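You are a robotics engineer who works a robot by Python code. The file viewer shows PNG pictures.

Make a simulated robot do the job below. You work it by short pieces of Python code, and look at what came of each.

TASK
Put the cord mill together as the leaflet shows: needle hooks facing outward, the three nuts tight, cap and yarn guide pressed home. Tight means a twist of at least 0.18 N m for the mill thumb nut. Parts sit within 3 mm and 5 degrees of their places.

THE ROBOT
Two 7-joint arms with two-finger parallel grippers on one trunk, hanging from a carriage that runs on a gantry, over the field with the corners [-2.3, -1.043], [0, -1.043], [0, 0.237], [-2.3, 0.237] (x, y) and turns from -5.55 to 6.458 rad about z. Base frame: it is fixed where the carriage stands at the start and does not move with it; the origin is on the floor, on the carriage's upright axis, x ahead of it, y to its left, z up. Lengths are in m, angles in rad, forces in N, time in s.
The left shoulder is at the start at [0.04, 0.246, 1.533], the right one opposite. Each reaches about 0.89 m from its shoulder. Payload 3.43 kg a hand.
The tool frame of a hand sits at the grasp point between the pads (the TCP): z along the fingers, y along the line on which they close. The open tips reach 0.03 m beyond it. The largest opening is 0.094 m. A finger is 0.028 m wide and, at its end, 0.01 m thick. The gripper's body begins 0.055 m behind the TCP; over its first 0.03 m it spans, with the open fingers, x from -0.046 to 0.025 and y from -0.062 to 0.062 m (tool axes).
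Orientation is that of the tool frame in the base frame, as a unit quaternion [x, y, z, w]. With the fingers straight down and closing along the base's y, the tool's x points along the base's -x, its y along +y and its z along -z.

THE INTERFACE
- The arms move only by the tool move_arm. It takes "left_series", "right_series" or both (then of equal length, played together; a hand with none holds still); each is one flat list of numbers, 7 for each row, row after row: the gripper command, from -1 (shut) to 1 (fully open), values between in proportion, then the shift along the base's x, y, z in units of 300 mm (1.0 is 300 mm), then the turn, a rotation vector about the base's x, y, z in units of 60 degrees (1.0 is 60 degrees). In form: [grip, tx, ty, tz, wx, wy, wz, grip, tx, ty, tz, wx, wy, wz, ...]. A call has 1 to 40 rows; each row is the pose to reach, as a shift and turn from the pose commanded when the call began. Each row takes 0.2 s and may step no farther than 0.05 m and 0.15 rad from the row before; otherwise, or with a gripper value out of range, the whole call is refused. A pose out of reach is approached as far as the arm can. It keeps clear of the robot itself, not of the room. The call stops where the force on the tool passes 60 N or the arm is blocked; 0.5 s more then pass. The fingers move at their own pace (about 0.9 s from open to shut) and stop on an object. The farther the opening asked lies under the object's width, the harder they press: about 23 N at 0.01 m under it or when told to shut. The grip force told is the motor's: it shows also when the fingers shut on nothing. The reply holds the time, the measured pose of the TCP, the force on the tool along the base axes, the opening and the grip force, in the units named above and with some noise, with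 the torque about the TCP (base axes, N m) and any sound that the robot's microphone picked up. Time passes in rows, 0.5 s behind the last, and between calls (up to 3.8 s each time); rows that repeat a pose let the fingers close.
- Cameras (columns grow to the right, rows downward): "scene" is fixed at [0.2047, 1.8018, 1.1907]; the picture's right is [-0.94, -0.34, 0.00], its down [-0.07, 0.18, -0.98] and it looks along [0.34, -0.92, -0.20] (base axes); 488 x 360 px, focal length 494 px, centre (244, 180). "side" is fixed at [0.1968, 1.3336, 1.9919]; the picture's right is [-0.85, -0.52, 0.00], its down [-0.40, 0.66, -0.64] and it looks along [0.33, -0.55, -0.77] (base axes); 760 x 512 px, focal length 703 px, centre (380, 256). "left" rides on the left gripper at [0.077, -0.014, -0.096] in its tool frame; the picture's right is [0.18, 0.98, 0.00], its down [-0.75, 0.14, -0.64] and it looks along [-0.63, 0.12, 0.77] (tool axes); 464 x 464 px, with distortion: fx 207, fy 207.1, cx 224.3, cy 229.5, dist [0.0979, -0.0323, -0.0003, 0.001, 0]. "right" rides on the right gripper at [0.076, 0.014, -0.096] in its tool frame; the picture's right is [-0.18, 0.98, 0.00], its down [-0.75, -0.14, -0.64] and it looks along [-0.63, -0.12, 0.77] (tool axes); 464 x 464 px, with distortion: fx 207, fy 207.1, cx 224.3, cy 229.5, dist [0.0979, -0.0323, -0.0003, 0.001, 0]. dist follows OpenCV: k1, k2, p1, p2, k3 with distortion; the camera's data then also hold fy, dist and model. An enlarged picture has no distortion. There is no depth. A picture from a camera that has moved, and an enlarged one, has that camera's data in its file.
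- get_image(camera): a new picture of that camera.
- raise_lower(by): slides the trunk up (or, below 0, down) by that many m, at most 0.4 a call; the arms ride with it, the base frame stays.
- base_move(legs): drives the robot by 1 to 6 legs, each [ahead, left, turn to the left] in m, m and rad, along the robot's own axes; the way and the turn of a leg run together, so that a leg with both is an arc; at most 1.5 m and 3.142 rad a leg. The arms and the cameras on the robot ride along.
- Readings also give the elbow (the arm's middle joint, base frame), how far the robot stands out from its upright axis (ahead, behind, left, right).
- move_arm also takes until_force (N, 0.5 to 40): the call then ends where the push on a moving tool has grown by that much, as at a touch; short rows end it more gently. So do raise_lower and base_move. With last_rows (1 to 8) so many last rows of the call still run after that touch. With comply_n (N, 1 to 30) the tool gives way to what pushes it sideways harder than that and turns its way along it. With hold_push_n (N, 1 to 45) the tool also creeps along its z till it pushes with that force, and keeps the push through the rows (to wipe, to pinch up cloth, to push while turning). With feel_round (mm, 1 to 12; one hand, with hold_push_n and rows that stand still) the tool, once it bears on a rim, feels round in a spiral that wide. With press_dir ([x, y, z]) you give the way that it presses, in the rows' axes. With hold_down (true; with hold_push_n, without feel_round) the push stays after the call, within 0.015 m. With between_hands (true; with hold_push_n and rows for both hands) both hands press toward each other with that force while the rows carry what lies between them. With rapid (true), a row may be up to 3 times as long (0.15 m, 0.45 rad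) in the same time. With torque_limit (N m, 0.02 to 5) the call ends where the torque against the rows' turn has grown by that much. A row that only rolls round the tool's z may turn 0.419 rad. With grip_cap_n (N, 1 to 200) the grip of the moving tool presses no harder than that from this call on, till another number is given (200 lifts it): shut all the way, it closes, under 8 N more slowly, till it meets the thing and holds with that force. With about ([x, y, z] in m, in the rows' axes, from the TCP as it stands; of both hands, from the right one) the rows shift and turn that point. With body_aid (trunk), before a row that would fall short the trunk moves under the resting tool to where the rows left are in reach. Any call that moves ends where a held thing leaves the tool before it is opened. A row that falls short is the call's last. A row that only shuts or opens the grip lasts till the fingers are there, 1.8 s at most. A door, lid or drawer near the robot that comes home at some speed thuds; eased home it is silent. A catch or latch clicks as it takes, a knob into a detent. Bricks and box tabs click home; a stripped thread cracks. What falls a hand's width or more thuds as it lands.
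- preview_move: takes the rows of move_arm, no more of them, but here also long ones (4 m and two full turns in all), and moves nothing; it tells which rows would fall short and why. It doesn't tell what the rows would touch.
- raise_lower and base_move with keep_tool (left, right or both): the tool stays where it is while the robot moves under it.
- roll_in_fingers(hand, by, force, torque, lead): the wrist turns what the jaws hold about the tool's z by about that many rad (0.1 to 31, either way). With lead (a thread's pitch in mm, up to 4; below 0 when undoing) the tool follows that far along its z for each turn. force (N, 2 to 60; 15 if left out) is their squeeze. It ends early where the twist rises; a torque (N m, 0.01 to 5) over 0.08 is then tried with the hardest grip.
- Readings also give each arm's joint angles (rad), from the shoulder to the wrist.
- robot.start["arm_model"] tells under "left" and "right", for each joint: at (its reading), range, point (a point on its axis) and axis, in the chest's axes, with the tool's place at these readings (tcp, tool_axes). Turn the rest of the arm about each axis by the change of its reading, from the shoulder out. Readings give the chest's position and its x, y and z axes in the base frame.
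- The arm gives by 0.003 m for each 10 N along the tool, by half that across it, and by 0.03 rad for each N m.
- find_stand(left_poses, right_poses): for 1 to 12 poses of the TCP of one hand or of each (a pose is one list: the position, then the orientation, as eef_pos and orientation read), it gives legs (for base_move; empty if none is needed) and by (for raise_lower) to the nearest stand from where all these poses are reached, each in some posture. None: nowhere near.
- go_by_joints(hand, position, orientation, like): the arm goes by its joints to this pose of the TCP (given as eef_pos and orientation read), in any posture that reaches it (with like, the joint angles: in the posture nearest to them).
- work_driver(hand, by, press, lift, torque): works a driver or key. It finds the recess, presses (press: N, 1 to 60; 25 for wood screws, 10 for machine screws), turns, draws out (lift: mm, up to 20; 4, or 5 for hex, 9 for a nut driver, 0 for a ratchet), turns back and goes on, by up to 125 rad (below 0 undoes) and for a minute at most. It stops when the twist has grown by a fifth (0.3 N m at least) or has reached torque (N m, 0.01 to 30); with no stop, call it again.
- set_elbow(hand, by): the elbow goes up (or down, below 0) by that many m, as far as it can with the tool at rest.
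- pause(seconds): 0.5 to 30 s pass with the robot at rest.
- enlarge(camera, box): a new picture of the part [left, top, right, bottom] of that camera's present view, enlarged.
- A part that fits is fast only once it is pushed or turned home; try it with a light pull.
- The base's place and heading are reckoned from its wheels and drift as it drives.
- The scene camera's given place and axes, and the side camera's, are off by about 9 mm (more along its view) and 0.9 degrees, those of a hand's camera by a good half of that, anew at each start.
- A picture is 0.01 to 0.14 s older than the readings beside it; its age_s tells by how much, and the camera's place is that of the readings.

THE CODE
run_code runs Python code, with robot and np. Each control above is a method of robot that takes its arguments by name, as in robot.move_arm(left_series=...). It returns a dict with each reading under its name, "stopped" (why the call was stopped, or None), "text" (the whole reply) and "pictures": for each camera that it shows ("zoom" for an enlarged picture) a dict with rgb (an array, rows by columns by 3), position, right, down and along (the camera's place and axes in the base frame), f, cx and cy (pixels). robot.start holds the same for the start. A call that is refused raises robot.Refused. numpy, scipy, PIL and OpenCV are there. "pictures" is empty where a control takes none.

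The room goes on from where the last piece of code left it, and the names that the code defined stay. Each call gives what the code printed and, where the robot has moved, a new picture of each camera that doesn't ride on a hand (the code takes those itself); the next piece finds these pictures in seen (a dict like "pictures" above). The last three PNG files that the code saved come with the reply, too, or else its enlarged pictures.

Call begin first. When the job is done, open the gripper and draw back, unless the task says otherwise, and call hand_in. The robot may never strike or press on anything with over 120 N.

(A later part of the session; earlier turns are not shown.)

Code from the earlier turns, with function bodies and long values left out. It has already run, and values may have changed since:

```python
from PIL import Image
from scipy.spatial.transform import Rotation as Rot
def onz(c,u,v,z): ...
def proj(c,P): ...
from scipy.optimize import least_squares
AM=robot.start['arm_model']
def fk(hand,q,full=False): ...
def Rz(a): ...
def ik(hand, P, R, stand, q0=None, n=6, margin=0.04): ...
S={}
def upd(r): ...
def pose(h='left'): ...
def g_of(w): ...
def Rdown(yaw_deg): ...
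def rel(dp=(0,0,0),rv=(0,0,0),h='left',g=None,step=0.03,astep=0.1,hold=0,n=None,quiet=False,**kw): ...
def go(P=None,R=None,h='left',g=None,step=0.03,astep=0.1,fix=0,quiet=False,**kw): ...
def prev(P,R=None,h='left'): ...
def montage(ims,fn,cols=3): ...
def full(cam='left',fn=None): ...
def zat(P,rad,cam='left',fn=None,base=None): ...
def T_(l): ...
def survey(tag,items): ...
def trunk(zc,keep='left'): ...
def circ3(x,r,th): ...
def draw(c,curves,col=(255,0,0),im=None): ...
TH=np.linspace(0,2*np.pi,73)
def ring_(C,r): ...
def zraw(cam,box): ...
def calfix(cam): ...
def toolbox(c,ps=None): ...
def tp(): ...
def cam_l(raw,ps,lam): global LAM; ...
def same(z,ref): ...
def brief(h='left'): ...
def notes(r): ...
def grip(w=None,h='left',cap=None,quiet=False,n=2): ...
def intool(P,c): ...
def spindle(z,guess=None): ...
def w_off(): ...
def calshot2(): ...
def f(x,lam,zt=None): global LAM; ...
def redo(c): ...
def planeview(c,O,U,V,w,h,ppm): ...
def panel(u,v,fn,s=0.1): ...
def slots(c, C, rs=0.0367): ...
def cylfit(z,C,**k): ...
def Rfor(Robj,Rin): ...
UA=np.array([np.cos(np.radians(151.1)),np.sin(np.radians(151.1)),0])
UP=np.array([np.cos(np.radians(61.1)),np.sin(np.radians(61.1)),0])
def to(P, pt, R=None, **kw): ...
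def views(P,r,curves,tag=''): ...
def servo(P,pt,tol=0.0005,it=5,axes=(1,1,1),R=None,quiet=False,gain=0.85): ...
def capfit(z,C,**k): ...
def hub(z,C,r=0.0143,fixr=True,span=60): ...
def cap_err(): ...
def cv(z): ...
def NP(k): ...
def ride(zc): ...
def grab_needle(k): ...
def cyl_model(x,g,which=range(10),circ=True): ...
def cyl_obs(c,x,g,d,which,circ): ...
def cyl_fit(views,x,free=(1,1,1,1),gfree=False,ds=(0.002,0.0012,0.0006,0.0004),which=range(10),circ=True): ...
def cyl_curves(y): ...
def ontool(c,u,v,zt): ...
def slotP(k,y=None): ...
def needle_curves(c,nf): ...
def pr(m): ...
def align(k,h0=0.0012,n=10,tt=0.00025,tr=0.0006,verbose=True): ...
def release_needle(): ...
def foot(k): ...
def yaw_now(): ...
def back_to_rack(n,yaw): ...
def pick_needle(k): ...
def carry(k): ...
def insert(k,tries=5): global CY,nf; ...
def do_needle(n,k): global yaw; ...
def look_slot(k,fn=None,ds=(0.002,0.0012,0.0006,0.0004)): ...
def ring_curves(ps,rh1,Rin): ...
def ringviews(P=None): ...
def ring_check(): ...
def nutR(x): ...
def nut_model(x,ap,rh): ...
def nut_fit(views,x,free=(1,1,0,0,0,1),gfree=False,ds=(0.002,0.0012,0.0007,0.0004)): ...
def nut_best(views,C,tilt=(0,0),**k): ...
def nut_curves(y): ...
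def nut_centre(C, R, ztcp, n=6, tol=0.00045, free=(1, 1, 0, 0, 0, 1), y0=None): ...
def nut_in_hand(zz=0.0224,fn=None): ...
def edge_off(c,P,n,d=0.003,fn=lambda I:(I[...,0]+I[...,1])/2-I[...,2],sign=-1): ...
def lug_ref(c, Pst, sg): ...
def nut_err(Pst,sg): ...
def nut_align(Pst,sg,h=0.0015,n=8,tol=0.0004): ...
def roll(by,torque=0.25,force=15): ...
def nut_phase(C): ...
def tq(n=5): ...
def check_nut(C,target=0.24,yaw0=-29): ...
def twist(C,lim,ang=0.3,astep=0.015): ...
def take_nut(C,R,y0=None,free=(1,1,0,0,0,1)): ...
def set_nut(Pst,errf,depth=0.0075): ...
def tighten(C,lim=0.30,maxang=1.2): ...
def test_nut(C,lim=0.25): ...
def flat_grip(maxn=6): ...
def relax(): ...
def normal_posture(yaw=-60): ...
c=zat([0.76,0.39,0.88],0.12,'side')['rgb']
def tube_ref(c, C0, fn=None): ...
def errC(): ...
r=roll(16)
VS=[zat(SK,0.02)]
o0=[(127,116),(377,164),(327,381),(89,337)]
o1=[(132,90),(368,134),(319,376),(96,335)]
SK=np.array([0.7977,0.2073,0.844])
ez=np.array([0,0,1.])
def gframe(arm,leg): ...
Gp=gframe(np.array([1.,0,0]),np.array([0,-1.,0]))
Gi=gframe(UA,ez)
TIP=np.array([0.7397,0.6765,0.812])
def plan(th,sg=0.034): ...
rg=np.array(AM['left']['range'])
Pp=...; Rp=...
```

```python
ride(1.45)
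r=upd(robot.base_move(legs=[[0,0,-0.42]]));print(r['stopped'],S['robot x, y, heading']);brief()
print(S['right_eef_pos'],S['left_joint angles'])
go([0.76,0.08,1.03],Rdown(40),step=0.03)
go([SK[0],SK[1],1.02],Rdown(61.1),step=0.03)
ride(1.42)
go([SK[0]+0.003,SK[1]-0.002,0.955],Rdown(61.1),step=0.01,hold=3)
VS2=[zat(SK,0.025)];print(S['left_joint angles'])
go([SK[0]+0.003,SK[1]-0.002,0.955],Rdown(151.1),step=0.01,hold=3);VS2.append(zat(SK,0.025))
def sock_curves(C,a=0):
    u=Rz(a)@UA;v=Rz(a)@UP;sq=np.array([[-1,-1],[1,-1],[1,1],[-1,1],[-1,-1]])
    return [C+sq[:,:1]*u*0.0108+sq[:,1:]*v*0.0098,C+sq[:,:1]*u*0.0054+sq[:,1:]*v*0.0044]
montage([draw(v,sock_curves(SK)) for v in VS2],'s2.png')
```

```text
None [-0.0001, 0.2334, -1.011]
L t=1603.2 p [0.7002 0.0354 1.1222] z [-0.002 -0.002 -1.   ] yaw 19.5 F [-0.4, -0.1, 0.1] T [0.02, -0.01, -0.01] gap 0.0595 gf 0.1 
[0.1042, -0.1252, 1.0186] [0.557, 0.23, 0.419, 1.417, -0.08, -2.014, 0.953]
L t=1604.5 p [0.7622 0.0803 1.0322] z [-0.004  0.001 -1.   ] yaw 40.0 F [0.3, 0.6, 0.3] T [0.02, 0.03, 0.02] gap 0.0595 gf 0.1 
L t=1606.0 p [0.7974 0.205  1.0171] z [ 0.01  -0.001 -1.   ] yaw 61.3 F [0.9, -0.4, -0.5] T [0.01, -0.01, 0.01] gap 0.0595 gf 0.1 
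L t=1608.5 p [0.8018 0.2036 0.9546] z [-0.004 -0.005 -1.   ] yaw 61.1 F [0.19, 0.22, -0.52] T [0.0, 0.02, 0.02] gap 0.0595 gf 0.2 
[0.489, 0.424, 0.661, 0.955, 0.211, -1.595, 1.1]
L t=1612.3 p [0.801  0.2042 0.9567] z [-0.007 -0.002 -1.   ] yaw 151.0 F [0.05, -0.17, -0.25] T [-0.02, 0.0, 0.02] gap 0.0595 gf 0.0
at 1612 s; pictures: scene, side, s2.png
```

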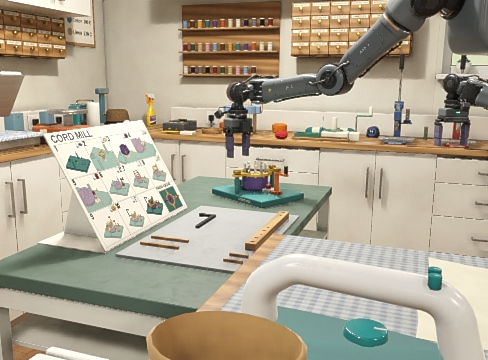

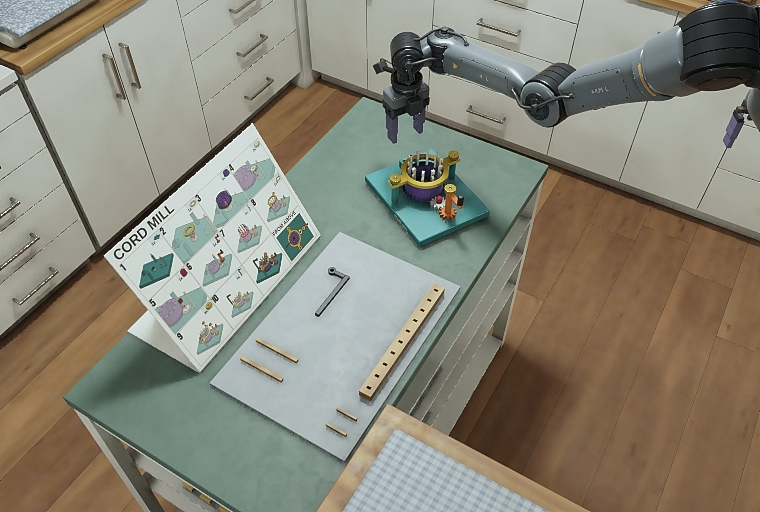

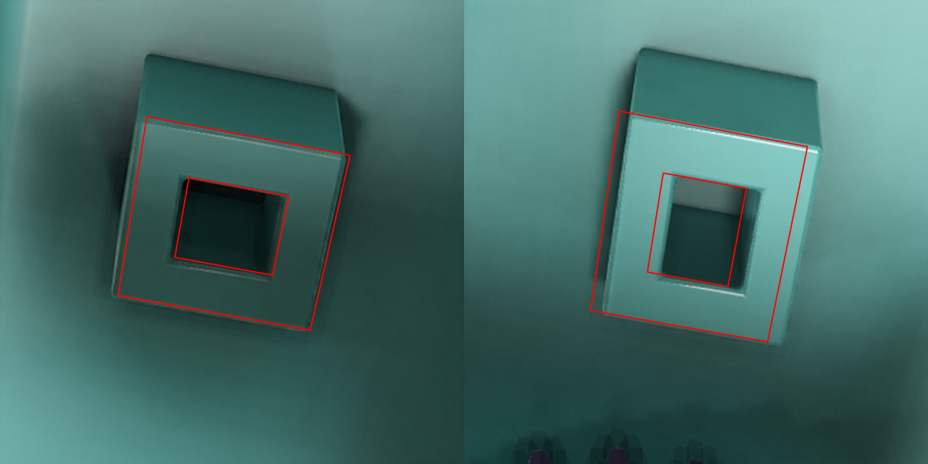

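```python
TH_G=42
go([0.78,0.24,1.0],Rdown(61.1),step=0.03)
go([0.74,0.56,0.99],Rdown(-90),g=g_of(0.026),step=0.03)
trunk(1.385) if False else ride(1.385)
Rp,Pp,Ri,Pi=plan(TH_G,0.034);print(Pp)
print(prev(Pp+[0,0,0.035],Rp)['text'])
go(Pp+[0,0,0.09],Rp,step=0.015,astep=0.07)
go(Pp+[0,0,0.03],Rp,step=0.008,hold=3,until_force=4)
print(S['left_joint angles'])
def guide_curves(T,Gm,w=0.0049,t=0.0039,L=0.1195):
    out=[]
    for sy in(1,-1):
        P=np.array([[w,sy*t,0.002],[w,sy*t,L],[-w,sy*t,L],[-w,sy*t,0.002],[-w+0.0015,sy*(t-0.0015),0],[w-0.0015,sy*(t-0.0015),0],[w,sy*t,0.002]]);out.append(T+P@Gm.T)
    out.append(T+np.c_[0.0365+0.0087*np.cos(TH),0*TH+t,L-0.0047+0.0087*np.sin(TH)]@Gm.T)
    return out
c=zat([0.745,0.615,0.816],0.075)
print(Gp)
montage([draw(c,guide_curves(TIP,Gp)),zat([0.74,0.56,0.86],0.1,'scene')['rgb']],'g5.png')
```

```text
L t=1616.0 p [0.7797 0.2403 0.9986] z [ 0.004  0.    -1.   ] yaw 61.2 F [-0.6, -0.2, 0.4] T [-0.01, 0.01, -0.01] gap 0.0595 gf 0.1 
   >> left hand out of reach, approached as far as the arm can: row 13 (row 13: the arm would meet the robot's body; short by 0.006 m and 0.052 rad)
L t=1620.0 p [0.762  0.3906 0.9943] z [-0.    -0.002 -1.   ] yaw -8.7 F [-0.6, 0.1, 0.4] T [0.0, -0.03, 0.04] gap 0.0265 gf 0.0 
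Traceback (most recent call last):
  File "code160", line 3, in <module>
    go([0.74,0.56,0.99],Rdown(-90),g=g_of(0.026),step=0.03)
    ~~^^^^^^^^^^^^^^^^^^^^^^^^^^^^^^^^^^^^^^^^^^^^^^^^^^^^^
  File "code9", line 36, in go
    r=rel(P-p,rv,h,g,step,astep,quiet=True,**kw)
  File "code9", line 29, in rel
    r=upd(robot.move_arm(**{h+'_series':flat(rows)},**kw));notes(r)
                                                           ~~~~~^^^
  File "code32", line 11, in notes
    if bad: brief(); raise Short()
                     ^^^^^^^^^^^^^
Short
at 1620 s; pictures: scene, side
```

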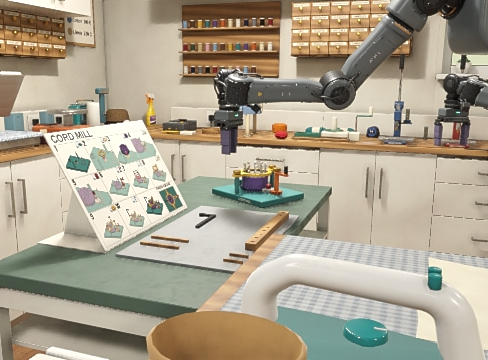

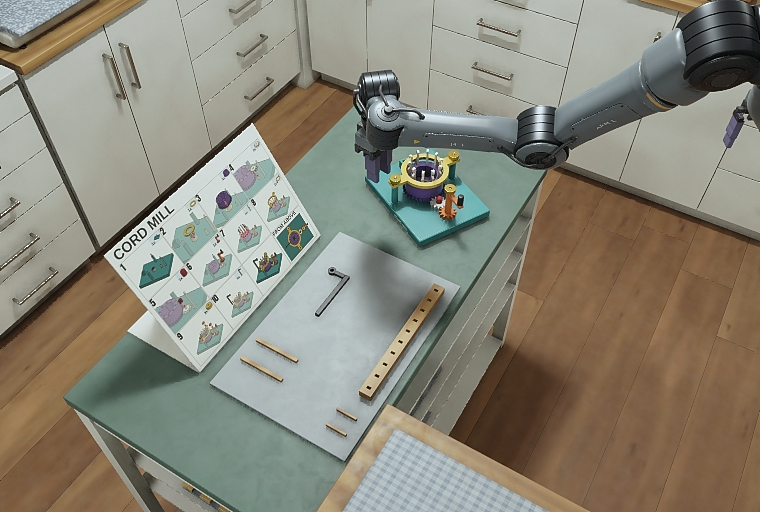

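```python
trunk(1.49);print(S['left_joint angles'])
go([0.74,0.56,0.99],Rdown(-90),g=g_of(0.026),step=0.03)
trunk(1.385)
Rp,Pp,Ri,Pi=plan(TH_G,0.034);print(Pp)
print(prev(Pp+[0,0,0.0],Rp)['text'])
go(Pp+[0,0,0.09],Rp,step=0.015,astep=0.07)
go(Pp+[0,0,0.03],Rp,step=0.008,hold=3,until_force=4)
print(S['left_joint angles'])
def guide_curves(T,Gm,w=0.0049,t=0.0039,L=0.1195):
    out=[]
    for sy in(1,-1):
        P=np.array([[w,sy*t,0.002],[w,sy*t,L],[-w,sy*t,L],[-w,sy*t,0.002],[-w+0.0015,sy*(t-0.0015),0],[w-0.0015,sy*(t-0.0015),0],[w,sy*t,0.002]]);out.append(T+P@Gm.T)
    out.append(T+np.c_[0.0365+0.0087*np.cos(TH),0*TH+t,L-0.0047+0.0087*np.sin(TH)]@Gm.T)
    return out
c=zat([0.745,0.615,0.816],0.075)
print(Gp)
montage([draw(c,guide_curves(TIP,Gp)),zat([0.74,0.56,0.86],0.1,'scene')['rgb']],'g5.png')
```

```text
[0.182, 0.559, 1.173, 0.967, -1.087, -1.529, 0.714]
L t=1625.1 p [0.7383 0.56   0.992 ] z [-0.003 -0.006 -1.   ] yaw -90.3 F [-0.2, 0.3, -0.6] T [0.02, -0.02, -0.01] gap 0.0265 gf 0.1 
   >> left hand out of reach, approached as far as the arm can: row 1
L t=1626.4 p [0.7384 0.5598 0.9919] z [-0.003 -0.006 -1.   ] yaw -90.2 F [0.3, 0.3, 0.4] T [0.02, 0.04, 0.03] gap 0.0265 gf 0.1 
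Traceback (most recent call last):
  File "code161", line 3, in <module>
    trunk(1.385)
    ~~~~~^^^^^^^
  File "code24", line 4, in trunk
    r=upd(robot.raise_lower(by=float(d),keep_tool=keep) if keep else robot.raise_lower(by=float(d)));notes(r)
                                                                                                     ~~~~~^^^
  File "code32", line 11, in notes
    if bad: brief(); raise Short()
                     ^^^^^^^^^^^^^
Short
at 1626 s; pictures: scene, side
```

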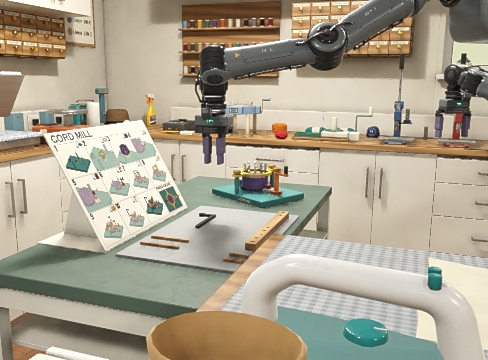

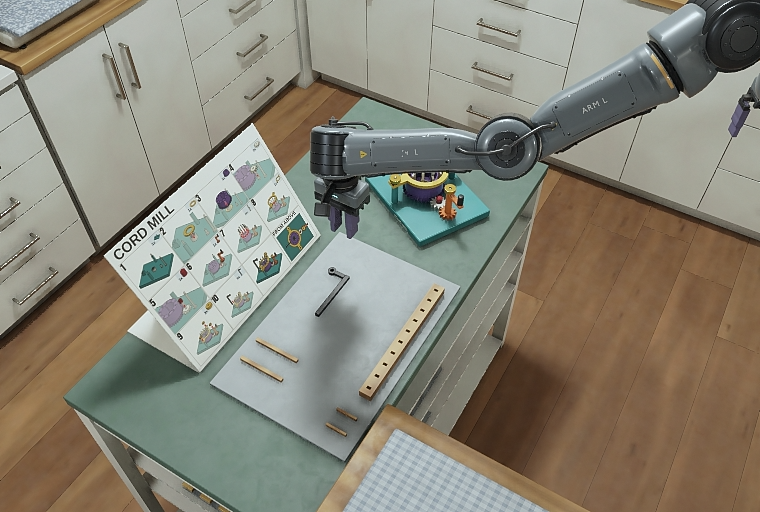

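```python
print(S['left_joint angles'],S['chest position'],S['robot x, y, heading'])
Rp,Pp,Ri,Pi=plan(TH_G,0.034)
st=tuple(S['robot x, y, heading'])
def ik_best(P,R,zc,q0,w=0.01):
    Rb=Rz(st[2]);Pc=Rb.T@(np.array(P)-[st[0],st[1],zc]);Rc=Rb.T@R
    lo=rg[:,0]+0.03;hi=rg[:,1]-0.03
    def f(q):
        p,r=fk('left',q);return np.r_[(p-Pc),0.2*Rot.from_matrix(r@Rc.T).as_rotvec(),w*0.1*q[4],w*0.03*(q[5]+1.2)]
    o=least_squares(f,np.clip(q0,lo+1e-3,hi-1e-3),bounds=(lo,hi));return np.linalg.norm(o.fun[:6])*1e3,o.x
for zc in(1.34,1.38,1.42):
    print(zc,'pick',*ik_best(Pp,Rp,zc,np.array([-0.2,0.7,0.5,1,0,-1.4,-1.])))
for zc in(1.38,1.42,1.46):
    print(zc,'ins+',*ik_best(Pi(0.02),Ri,zc,np.array([0.5,0.7,-0.5,1,0.3,-1.6,1.4])))
    print(zc,'ins-',*ik_best(Pi(-0.02),Ri,zc,np.array([0.5,0.7,-0.5,1,0.3,-1.6,1.4])))
print(Pp,Pi(0))
```

```text
[-0.272, 0.916, 1.175, 0.675, -1.429, -0.986, -0.449] [-0.0008, 0.233, 1.4532] [-0.0001, 0.2334, -1.013]
1.34 pick 0.00012863784223664547 [-0.2882  0.6699  0.672   1.0616 -0.     -1.5013 -1.2893]
1.38 pick 8.479027403447018e-05 [-0.2115  0.6866  0.5812  0.8898 -0.     -1.3877 -1.2416]
1.42 pick 2.1989818272785446e-05 [-0.0834  0.7149  0.459   0.6449 -0.     -1.2417 -1.1954]
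1.38 ins+ 0.00023244788041973922 [ 0.422   0.7116 -0.3042  1.1034 -0.     -1.7892  1.9474]
1.38 ins- 0.000199726173655435 [ 0.454   0.6721 -0.3593  0.9688 -0.     -1.6908  1.9927]
1.42 ins+ 0.000199726173655435 [ 0.454   0.6721 -0.3593  0.9688 -0.     -1.6908  1.9927]
1.42 ins- 0.00016902021387986348 [ 0.5106  0.6211 -0.4252  0.7907 -0.     -1.5739  2.0363]
1.46 ins+ 0.00016902021387986348 [ 0.5106  0.6211 -0.4252  0.7907 -0.     -1.5739  2.0363]
1.46 ins- 0.0001634515940418712 [ 0.6191  0.5401 -0.5127  0.5084 -0.     -1.409   2.0781]
[0.7397 0.5813 0.8405] [0.7839 0.1824 0.9392]
at 1626 s; pictures: none, as the robot has not moved
```

```python
ride(1.54)
def jpath(q1,pts=(np.array([0,0,0.03]),np.array([0.1,0,-0.096])),n=9):
    q0=np.array(S['left_joint angles']);st_=S['robot x, y, heading'];Rb=Rz(st_[2]);c=np.array(S['chest position'])
    for s in np.linspace(0,1,n):
        p,R,J=fk('left',q0+(q1-q0)*s,True);print('%.2f'%s,*[(c+Rb@(p+R@t)).round(3) for t in pts],'elbow',(c+Rb@J[3]).round(2),'wrist',(c+Rb@J[5]).round(2))
Ph=Pp+[0,0,0.19];e,q1=ik_best(Ph,Rp,1.54,np.array([-0.2,0.7,0.5,1,0,-1.4,-1.]));print(e,q1);jpath(q1)
```

```text
0.00012039308527140296 [-0.2719  0.6732  0.6509  1.0228 -0.     -1.4746 -1.2773]
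0.00 [0.739 0.56  1.047] [0.739 0.66  1.172] elbow [0.45 0.51 1.36] wrist [0.74 0.56 1.27]
0.12 [0.752 0.578 1.033] [0.75  0.662 1.17 ] elbow [0.45 0.51 1.35] wrist [0.75 0.55 1.25]
0.25 [0.762 0.594 1.024] [0.757 0.661 1.17 ] elbow [0.44 0.51 1.34] wrist [0.75 0.54 1.24]
0.38 [0.769 0.607 1.018] [0.762 0.656 1.171] elbow [0.43 0.51 1.33] wrist [0.75 0.53 1.22]
0.50 [0.771 0.615 1.014] [0.764 0.648 1.171] elbow [0.43 0.5  1.32] wrist [0.76 0.52 1.21]
0.62 [0.769 0.618 1.012] [0.763 0.637 1.172] elbow [0.42 0.5  1.31] wrist [0.76 0.5  1.2 ]
0.75 [0.763 0.617 1.011] [0.758 0.624 1.171] elbow [0.41 0.49 1.3 ] wrist [0.75 0.49 1.19]
0.88 [0.753 0.612 1.009] [0.751 0.608 1.17 ] elbow [0.41 0.49 1.3 ] wrist [0.75 0.47 1.18]
1.00 [0.74  0.602 1.006] [0.74  0.592 1.167] elbow [0.4  0.49 1.29] wrist [0.74 0.45 1.17]
at 1628 s; pictures: scene, side
```

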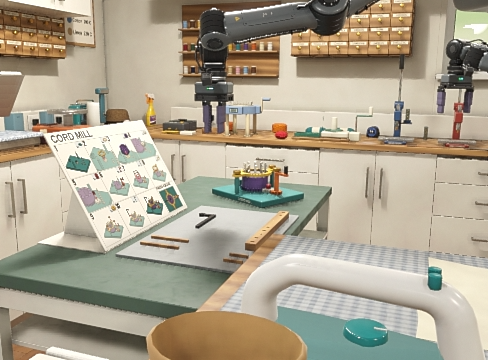

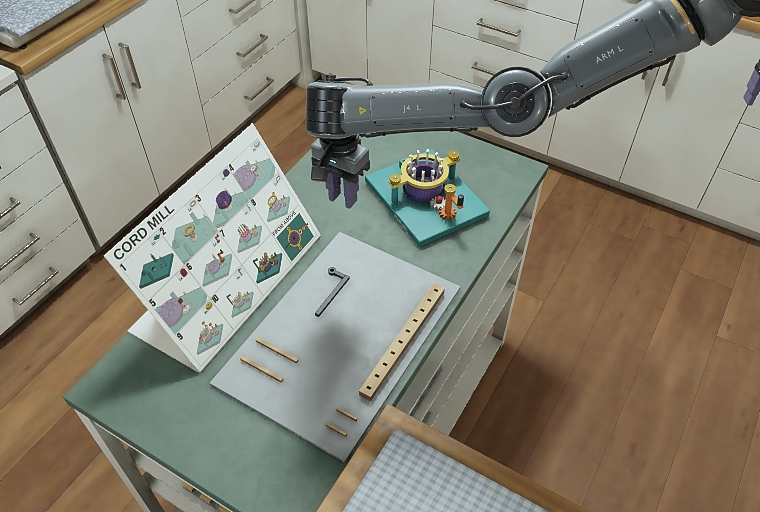

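```python
def gbj(P,R,q):
    r=upd(robot.go_by_joints(hand='left',position=[float(t) for t in P],orientation=[float(t) for t in Rot.from_matrix(R).as_quat()],like=[float(t) for t in q]));notes(r);brief();print(S['left_joint angles']);return r
gbj(Ph,Rp,q1)
ride(1.40)
go(Pp+[0,0,0.03],Rp,step=0.008,hold=3,until_force=4)
print(S['left_joint angles'])
def guide_curves(T,Gm,w=0.0049,t=0.0039,L=0.1195):
    out=[]
    for sy in(1,-1):
        P=np.array([[w,sy*t,0.002],[w,sy*t,L],[-w,sy*t,L],[-w,sy*t,0.002],[-w+0.0015,sy*(t-0.0015),0],[w-0.0015,sy*(t-0.0015),0],[w,sy*t,0.002]]);out.append(T+P@Gm.T)
    out.append(T+np.c_[0.0365+0.0087*np.cos(TH),0*TH+t,L-0.0047+0.0087*np.sin(TH)]@Gm.T)
    return out
c=zat([0.745,0.615,0.816],0.075)
print(Gp)
montage([draw(c,guide_curves(TIP,Gp)),zat([0.74,0.56,0.86],0.1,'scene')['rgb']],'g5.png')
```

```text
L t=1630.5 p [0.7398 0.5796 1.0297] z [ 0.004  0.67  -0.742] yaw -90.2 F [-0.2, -0.4, -0.7] T [0.01, 0.03, -0.04] gap 0.0265 gf 0.1 
[-0.283, 0.681, 0.658, 1.03, -0.08, -1.477, -1.204]
L t=1634.4 p [0.7387 0.5818 0.8687] z [-0.002  0.67  -0.742] yaw -89.7 F [0.04, 0.36, 0.64] T [0.02, -0.02, 0.0] gap 0.0265 gf 0.0 
[-0.232, 0.684, 0.602, 0.93, -0.01, -1.417, -1.236]
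[[ 1. -0.  0.]
 [ 0.  0. -1.]
 [ 0.  1.  0.]]
at 1634 s; pictures: scene, side, g5.png
```

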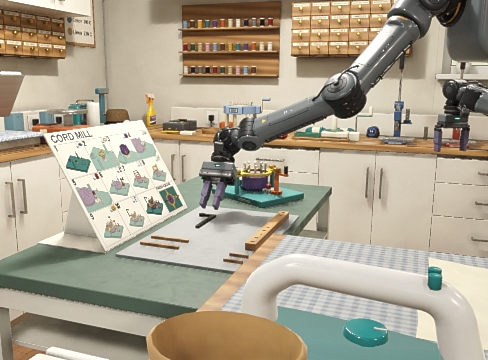

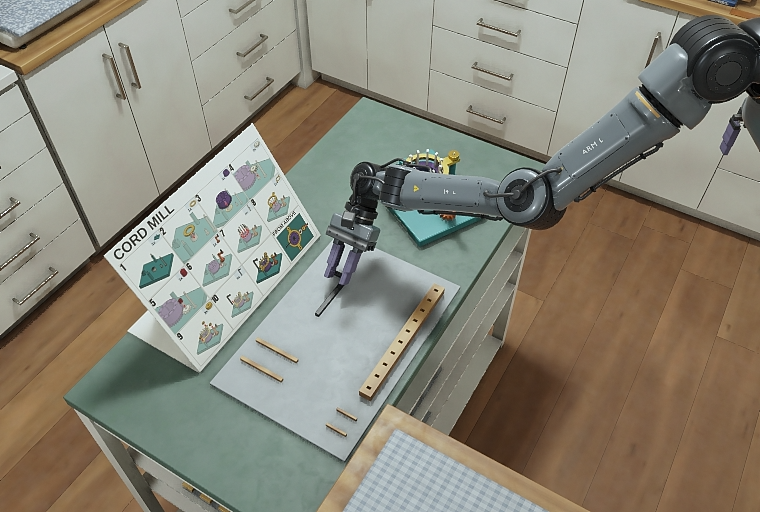

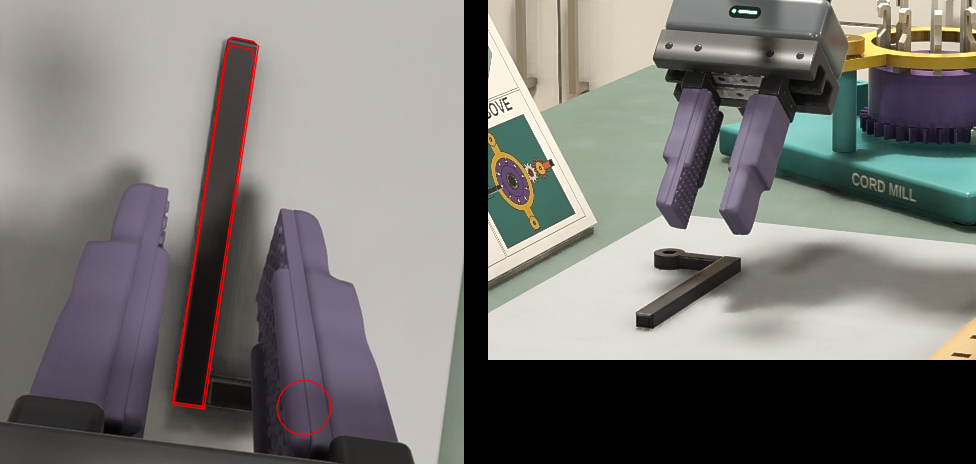

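```python
servo(Pp+[0,0,0.006],np.zeros(3),R=Rp,it=3,gain=0.5)
r=rel([0,0,-0.012],step=0.001,until_force=2.5)
zt=pose()[0][2];print('touch at',zt)
rel([0,0,0.0010],hold=3)
c=zat([0.745,0.615,0.816],0.075)
grip(0.016);
s=zat([0.74,0.585,0.82],0.035,'scene')
montage([draw(c,guide_curves(TIP,Gp)),s['rgb']],'g6.png')
```

```text
servo 2 [-0.3 -0.   0.3] [-0.9  1.   2.3]
   >> stopped in row 10 (left hand): the force on the tool changed by as much as was asked
L t=1639.0 p [0.7408 0.581  0.8391] z [ 0.004  0.668 -0.744] yaw -90.3 F [0.7, -0.4, 0.0] T [-0.02, -0.02, -0.01] gap 0.0265 gf 0.0 STOP
touch at 0.8391
L t=1639.9 p [0.74   0.5817 0.8411] z [ 0.004  0.668 -0.744] yaw -90.3 F [0.14, 0.08, -0.21] T [0.03, 0.0, 0.01] gap 0.0265 gf 0.0 
L t=1641.3 p [0.7402 0.5818 0.8411] z [-0.005  0.667 -0.745] yaw -90.1 F [0.07, 0.04, -0.02] T [-0.03, 0.01, 0.02] gap 0.0153 gf 0.1
at 1641 s; pictures: scene, side, g6.png
```

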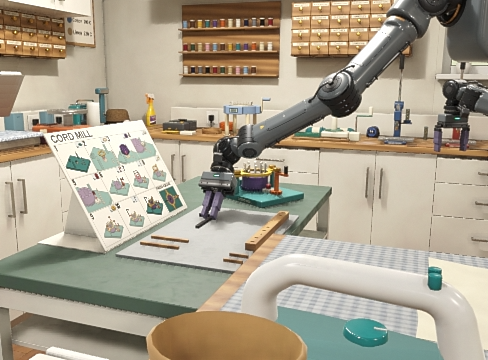

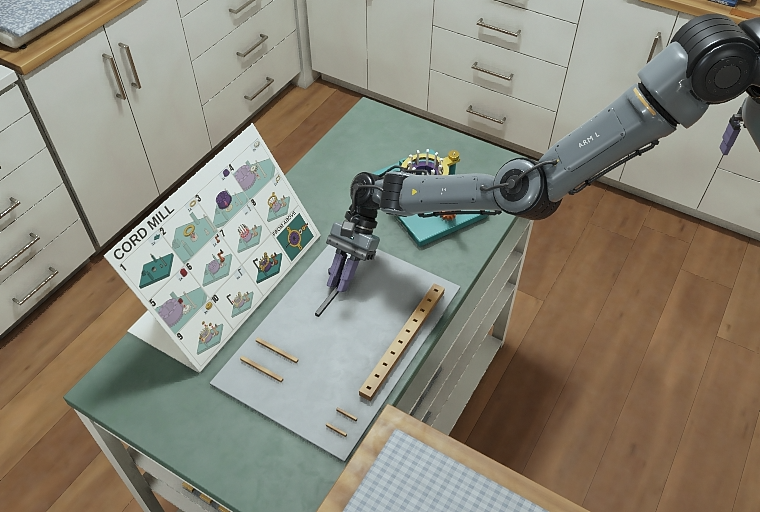

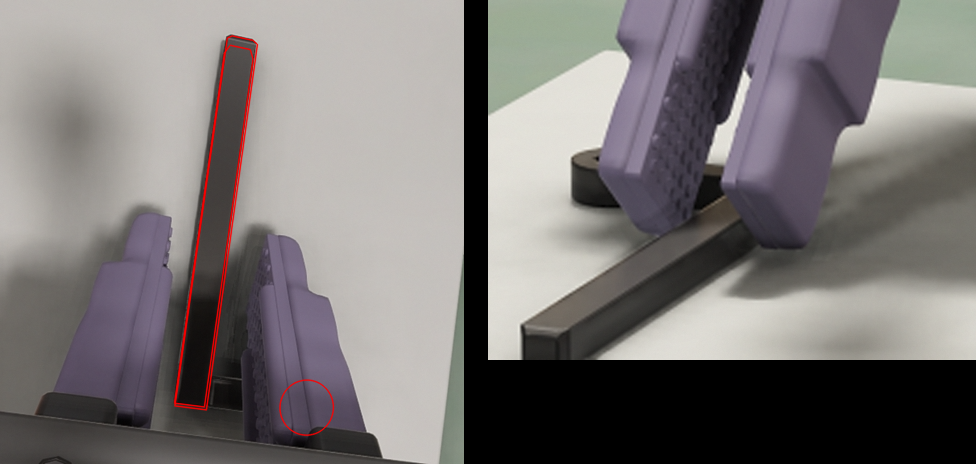

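```python
for i in range(4):
    dz=0.8397-pose()[0][2]
    if abs(dz)<0.0005: break
    rel([0,0,dz*0.6],hold=2,quiet=True)
brief()
grip(None,cap=200,n=3)
c0=zat([0.745,0.615,0.816],0.075)
rel([0,0,0.03],step=0.004,hold=3)
p0,R0_=c0['tool'];Rin=R0_.T@Gp;tin=R0_.T@(TIP-p0)
c=zat([0.745,0.615,0.846],0.075);p,R=c['tool']
s=zat([0.74,0.615,0.846],0.06,'scene')
montage([draw(c0,guide_curves(TIP,Gp)),draw(c,guide_curves(p+R@tin,R@Rin)),draw(s,guide_curves(p+R@tin,R@Rin))],'g7.png')
```

```text
L t=1642.0 p [0.7409 0.5812 0.84  ] z [-0.005  0.667 -0.745] yaw -90.1 F [-0.02, 0.08, 0.15] T [0.04, -0.03, 0.0] gap 0.0153 gf 0.1 
L t=1643.2 p [0.741  0.5812 0.8401] z [-0.005  0.667 -0.745] yaw -90.2 F [-0.01, 0.11, 0.2] T [0.02, -0.01, -0.03] gap 0.0091 gf 23.2 
L t=1645.5 p [0.7412 0.5821 0.8697] z [-0.005  0.667 -0.745] yaw -90.1 F [-0.17, 0.01, 0.12] T [0.02, 0.0, 0.03] gap 0.0091 gf 22.7
at 1646 s; pictures: scene, side, g7.png
```

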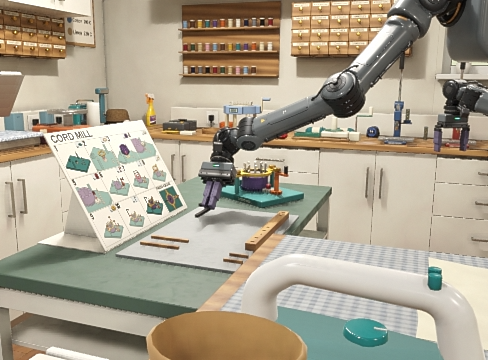

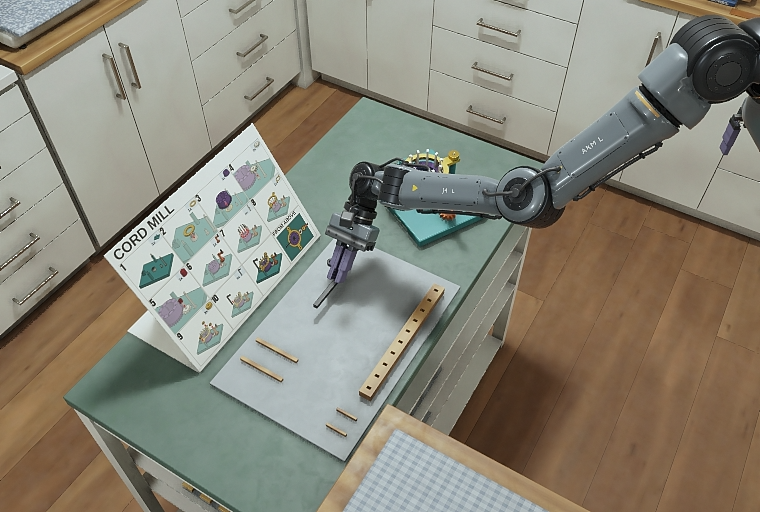

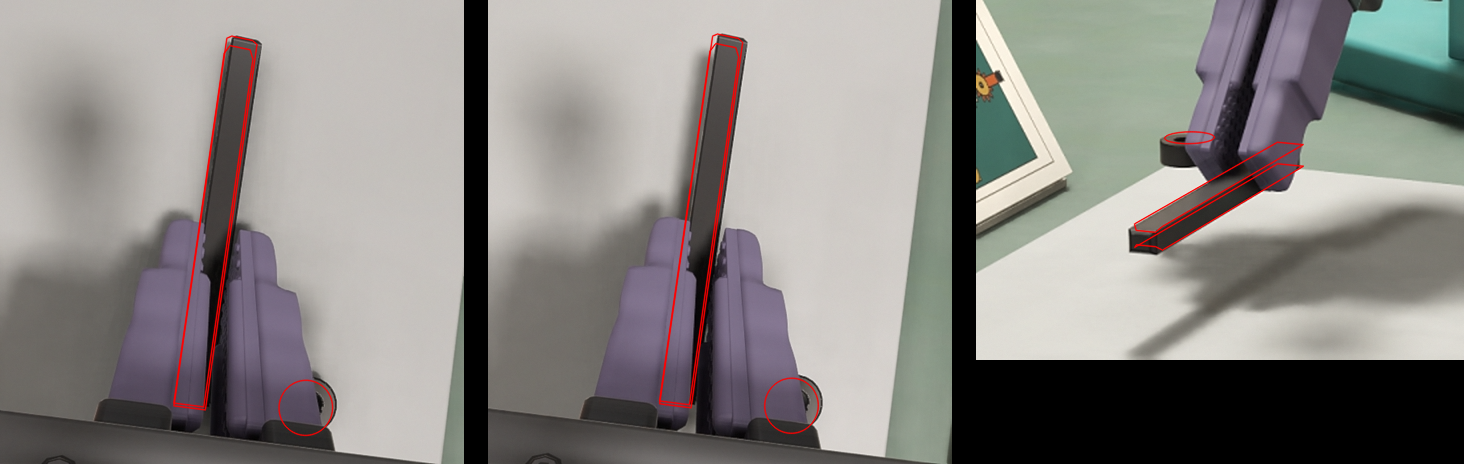

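```python
tin=tin+R0_.T@np.array([0.0012,0,0])
ride(1.545);brief()
Ri=Gi@Rin.T
def Pi(h,d=np.zeros(3)): return SK+d+ez*h-Ri@tin
eye_in=tin+Rin@np.array([0.045,0,0.115])
Pq=Pi(0.14,-UA*0.02);e,q2=ik_best(Pq,Ri,1.545,np.array([0.5,0.7,-0.5,1,0.0,-1.6,2.0]));print(Pq,e,q2)
jpath(q2,pts=(tin,eye_in,np.array([0.1,0,-0.096])),n=13)
```

```text
L t=1647.8 p [0.7413 0.5821 1.0124] z [-0.005  0.667 -0.745] yaw -90.2 F [0.0, -0.8, 0.3] T [0.01, -0.02, 0.02] gap 0.0091 gf 23.4 
[0.8016 0.1736 1.079 ] 0.00017959936607126283 [ 0.5575  0.6456 -0.4219  0.8109 -0.     -1.6167  1.9802]
0.00 [0.74  0.677 0.986] [0.785 0.562 0.985] [0.741 0.592 1.151] elbow [0.41 0.48 1.3 ] wrist [0.74 0.45 1.15]
0.08 [0.735 0.637 0.975] [0.797 0.53  0.984] [0.724 0.553 1.141] elbow [0.41 0.46 1.29] wrist [0.74 0.42 1.15]
0.17 [0.731 0.596 0.966] [0.806 0.5   0.986] [0.707 0.511 1.129] elbow [0.42 0.45 1.29] wrist [0.75 0.38 1.14]
0.25 [0.728 0.554 0.958] [0.812 0.47  0.992] [0.691 0.466 1.117] elbow [0.43 0.43 1.29] wrist [0.75 0.34 1.14]
0.33 [0.727 0.511 0.951] [0.816 0.442 1.001] [0.678 0.419 1.105] elbow [0.44 0.41 1.29] wrist [0.75 0.31 1.14]
0.42 [0.728 0.468 0.946] [0.817 0.414 1.012] [0.668 0.371 1.093] elbow [0.44 0.4  1.29] wrist [0.75 0.27 1.14]
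0.50 [0.731 0.426 0.942] [0.815 0.386 1.024] [0.663 0.322 1.081] elbow [0.45 0.38 1.29] wrist [0.75 0.23 1.14]
0.58 [0.738 0.384 0.941] [0.81  0.358 1.038] [0.662 0.273 1.07 ] elbow [0.45 0.36 1.29] wrist [0.75 0.2  1.15]
0.67 [0.747 0.343 0.942] [0.804 0.331 1.051] [0.667 0.224 1.061] elbow [0.46 0.35 1.3 ] wrist [0.74 0.17 1.16]
0.75 [0.76  0.304 0.947] [0.797 0.303 1.064] [0.676 0.178 1.055] elbow [0.47 0.33 1.3 ] wrist [0.74 0.14 1.17]
0.83 [0.776 0.266 0.955] [0.789 0.275 1.077] [0.691 0.133 1.054] elbow [0.47 0.32 1.31] wrist [0.74 0.11 1.18]
0.92 [0.794 0.231 0.967] [0.781 0.248 1.089] [0.711 0.092 1.058] elbow [0.48 0.3  1.32] wrist [0.74 0.08 1.19]
1.00 [0.814 0.198 0.984] [0.775 0.22  1.099] [0.733 0.053 1.069] elbow [0.48 0.29 1.32] wrist [0.73 0.05 1.21]
at 1648 s; pictures: scene, side
```

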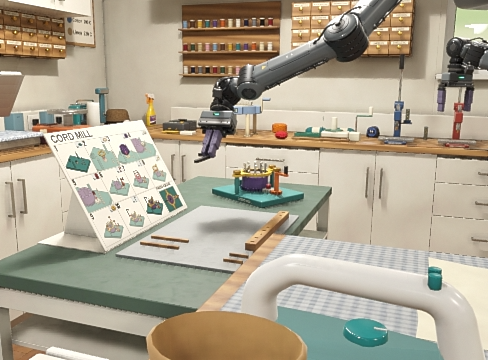

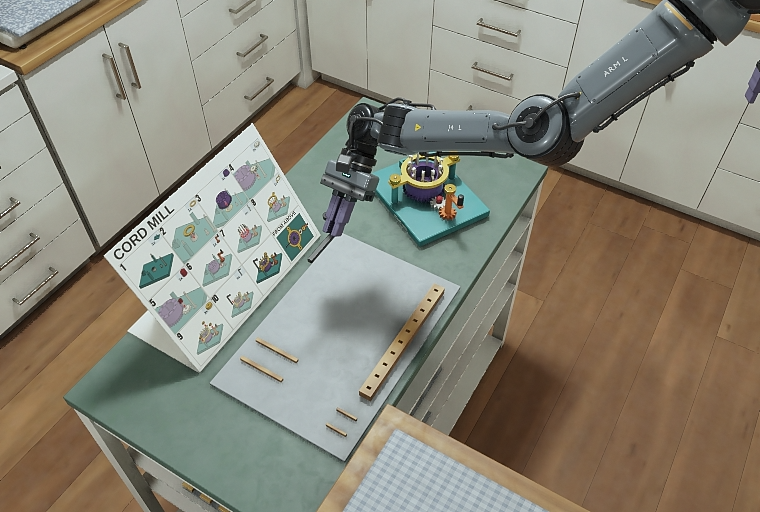

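```python
rel([0,0,0.04],step=0.01,hold=1)
Pq=Pi(0.15,-UA*0.02);e,q2=ik_best(Pq,Ri,1.545,q2)
jpath(q2,pts=(tin,),n=7)
gbj(Pq,Ri,q2)
rel(hold=3)
p,R=full()['tool'];T=p+R@tin;Gm=R@Rin
c=zat(T+Gm[:,2]*0.06,0.075);s=zat(T+Gm[:,2]*0.06,0.075,'scene');s2=zat(T+Gm[:,2]*0.06,0.075,'side')
montage([draw(c,guide_curves(T,Gm)),draw(s,guide_curves(T,Gm))],'g8.png');Image.fromarray(draw(s2,guide_curves(T,Gm))).save('g9.png')
```

```text
L t=1649.1 p [0.7428 0.5832 1.0547] z [-0.005  0.667 -0.745] yaw -90.1 F [0.3, 0.2, 0.2] T [-0.03, 0.0, 0.0] gap 0.0091 gf 23.2 
0.00 [0.741 0.678 1.027] elbow [0.4  0.49 1.3 ] wrist [0.74 0.46 1.2 ]
0.17 [0.73  0.594 0.997] elbow [0.41 0.46 1.29] wrist [0.75 0.38 1.17]
0.33 [0.725 0.507 0.976] elbow [0.43 0.42 1.29] wrist [0.75 0.3  1.16]
0.50 [0.728 0.421 0.962] elbow [0.44 0.39 1.29] wrist [0.75 0.23 1.17]
0.67 [0.744 0.338 0.958] elbow [0.46 0.36 1.3 ] wrist [0.74 0.16 1.18]
0.83 [0.773 0.263 0.967] elbow [0.47 0.32 1.31] wrist [0.74 0.1  1.19]
1.00 [0.815 0.198 0.994] elbow [0.49 0.29 1.32] wrist [0.73 0.05 1.22]
L t=1654.2 p [0.8018 0.1728 1.0895] z [ 0.364  0.651 -0.667] yaw 60.7 F [-0.6, 1.0, 0.1] T [-0.02, -0.01, -0.02] gap 0.0091 gf 23.1 
[0.552, 0.646, -0.436, 0.838, 0.169, -1.639, 1.827]
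L t=1655.1 p [0.802  0.1729 1.0894] z [ 0.364  0.651 -0.667] yaw 60.7 F [0.09, -0.12, -0.2] T [0.01, 0.01, 0.01] gap 0.0091 gf 23.5
at 1655 s; pictures: scene, side, g8.png, g9.png
```

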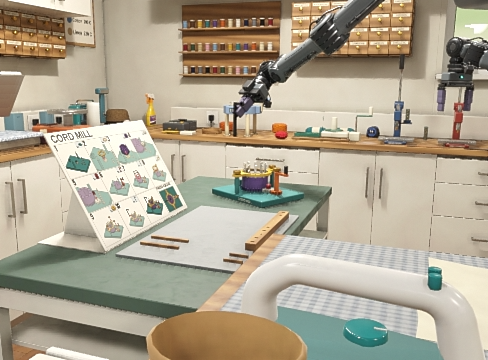

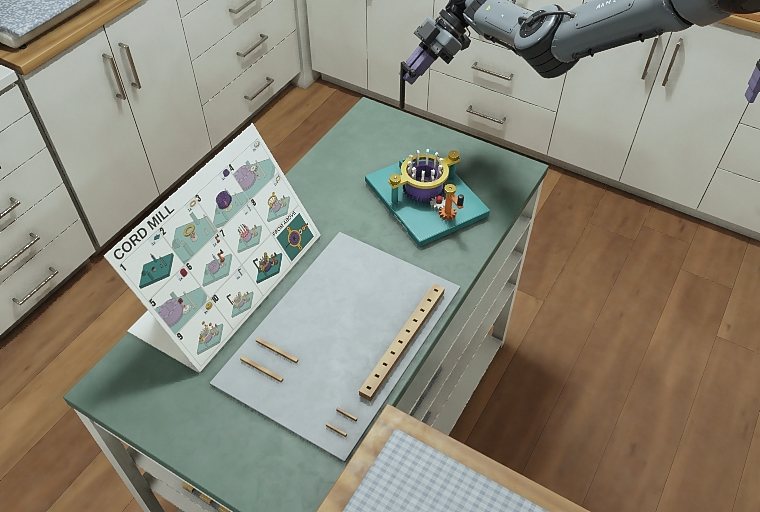

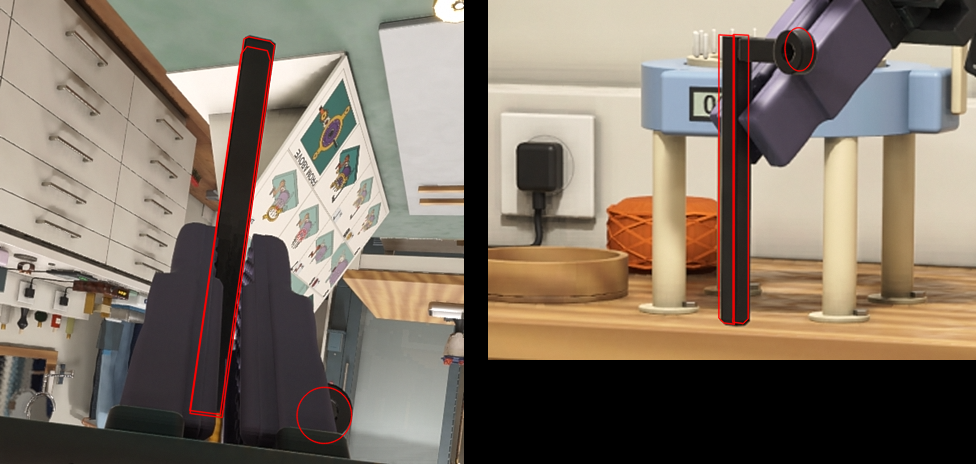

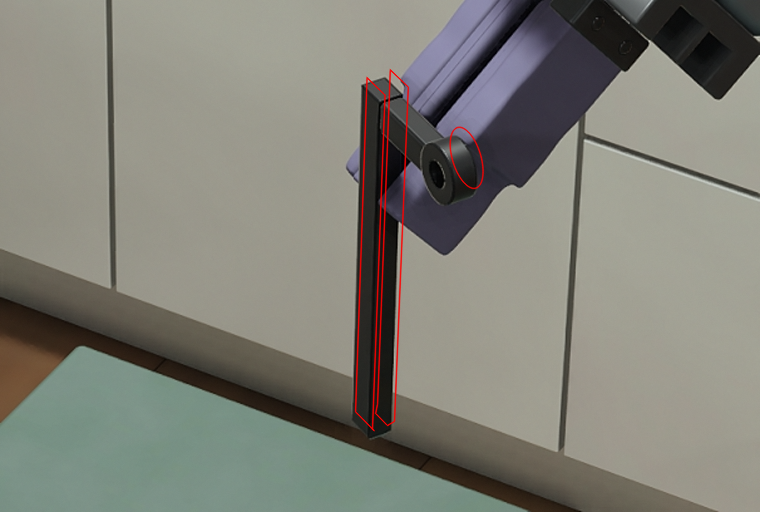

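```python
SK=np.array([0.7985,0.2078,0.844])
ride(1.44)
go(Pi(0.03),Ri,step=0.008,hold=2,until_force=3)
servo(SK+ez*0.012,tin,R=Ri,it=4,gain=0.5)
print(S['left_joint angles'])
def look_ins(fn,rad=0.022):
    c=zat(SK+ez*0.004,rad);p,R=c['tool'];T=p+R@tin;Gm=R@Rin
    s=zat(SK+ez*0.01,0.03,'scene');s2=zat(SK+ez*0.01,0.03,'side')
    montage([draw(c,guide_curves(T,Gm)+sock_curves(SK)),c['rgb'],s['rgb']],fn);return c,s,s2
c,s,s2=look_ins('i1.png');Image.fromarray(s2['rgb']).save('i2.png')
```

```text
L t=1658.7 p [0.7842 0.1825 0.9671] z [ 0.364  0.651 -0.667] yaw 60.7 F [-0.07, -0.1, -0.31] T [0.0, 0.02, -0.01] gap 0.0091 gf 23.0 
servo 4 [ 0.3 -0.8 -0.6] [-0.1  1.2 -1. ]
[0.49, 0.634, -0.421, 0.843, 0.103, -1.606, 1.929]
at 1661 s; pictures: scene, side, i1.png, i2.png
```

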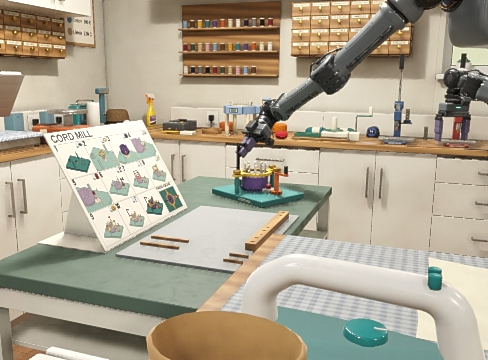

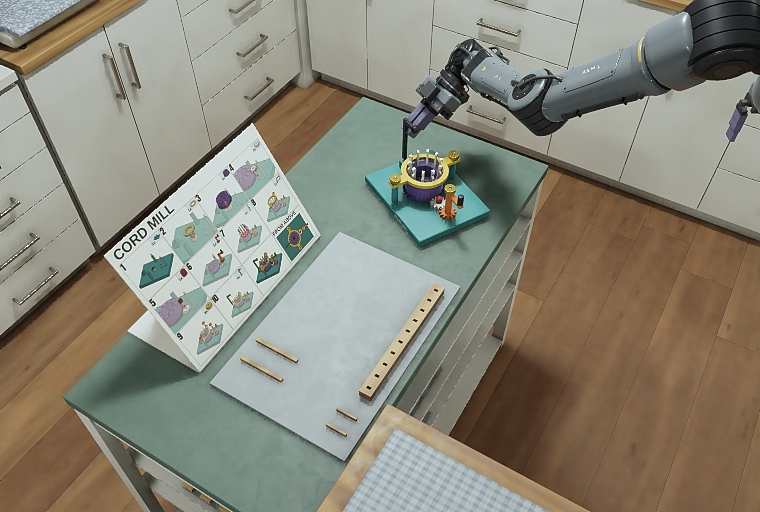

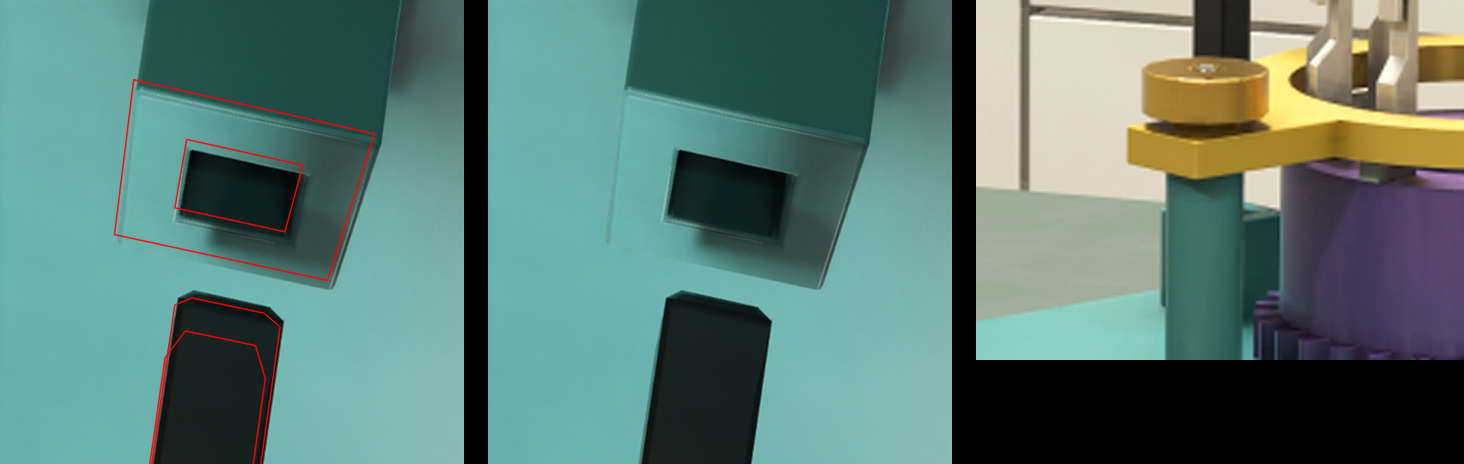

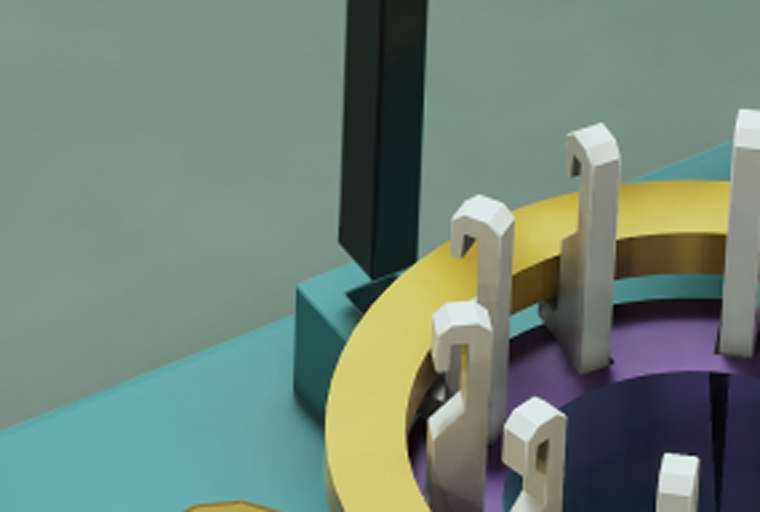

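```python
def rel_off(c,hs,hg,s2,ss,sg_):
    # hs: hand pixel of socket centre, hg: hand pixel of the near face's mid-point at the chamfer; ss/sg_: side pixels of the hole's and leg's (-UA,+UP) corner
    p,R=c['tool'];T=p+R@tin
    def f(x):
        Sx=SK+x[:3];Tx=T+x[3:6]
        a=proj(c,Sx)-hs;b=proj(c,Tx-UP*0.0039+ez*0.002)-hg
        d=(proj(s2,Tx-UA*0.0049+UP*0.0039+ez*0.002)-proj(s2,Sx-UA*0.0053+UP*0.0043))-(np.array(sg_)-ss)
        return np.r_[a/1.5,b/1.5,d/2.5,x/0.0015]
    o=least_squares(f,np.zeros(6),x_scale=1e-3);x=o.x;e=(SK+x[:3])-(T+x[3:])
    print('res',o.fun.round(1),'socket',(x[:3]*1e3).round(1),'tip',(x[3:]*1e3).round(1),'socket-tip UA %.2f UP %.2f z %.2f'%(e@UA*1e3,e@UP*1e3,e[2]*1e3));return x,e
print(s2['f'],np.linalg.norm(SK-s2['position'])/s2['f'])
x,e=rel_off(c,np.array([(191+301+287+181)/4,(151+176+238+215)/4]),np.array([(178+284)/2,(298+322)/2]),s2,np.array([346,293]),np.array([339,241]))
p,R=c['tool'];T=p+R@tin
off=proj(s2,SK-UA*0.0053+UP*0.0043)-[346,293];print(off)
s3=dict(s2);s3['cx']=s2['cx']-off[0];s3['cy']=s2['cy']-off[1]
Image.fromarray(draw(s3,guide_curves(T,R@Rin)+sock_curves(SK))).save('i3.png')
```

```text
11253.7 0.0001529392988919603
res [ 0.1 -0.1 -0.2  0.1  0.5  0.1 -0.5 -0.4  0.9  0.2  0.7 -0.9] socket [-0.7 -0.6  1.3] tip [ 0.3  1.  -1.3] socket-tip UA -0.56 UP -2.42 z -9.99
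[-12.5819   7.4319]
at 1661 s; pictures: i3.png
```

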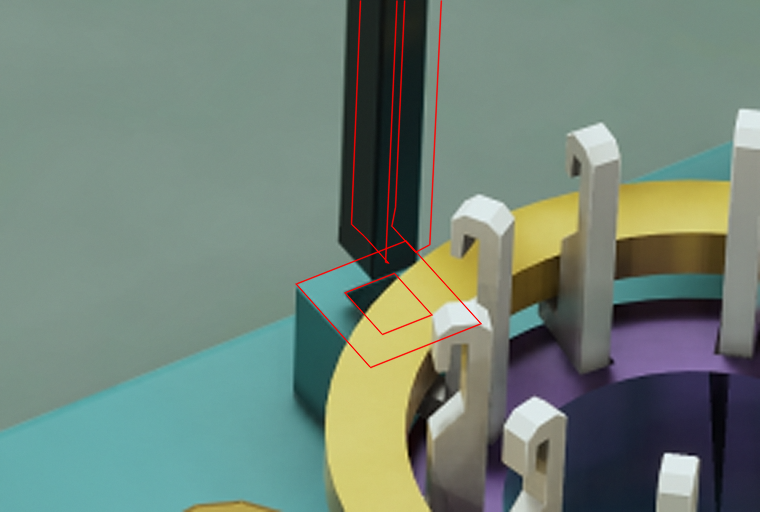

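```python
DS=x[:3]-x[3:];SKe=SK+DS;print(DS*1e3)
servo(SKe+ez*0.0035,tin,R=Ri,it=5,gain=0.5,tol=0.0004)
c,s,s2=look_ins('i4.png',0.018);p,R=c['tool'];T=p+R@tin
s3=dict(s2);off=proj(s2,SK-UA*0.0053+UP*0.0043)-[346,293];s3['cx']=s2['cx']-off[0];s3['cy']=s2['cy']-off[1]
montage([s2['rgb'][150:400,220:520].repeat(2,0).repeat(2,1),draw(s3,guide_curves(T-DS,R@Rin)+sock_curves(SK))[150:400,220:520].repeat(2,0).repeat(2,1)],'i5.png');print((SKe-T)*1e3)
```

```text
[-0.9505 -1.6098  2.6244]
servo 2 [-0.1  0.3  0.5] [0.3 1.4 0.3]
[-0.0632  0.2846 -3.0321]
at 1663 s; pictures: scene, side, i4.png, i5.png
```

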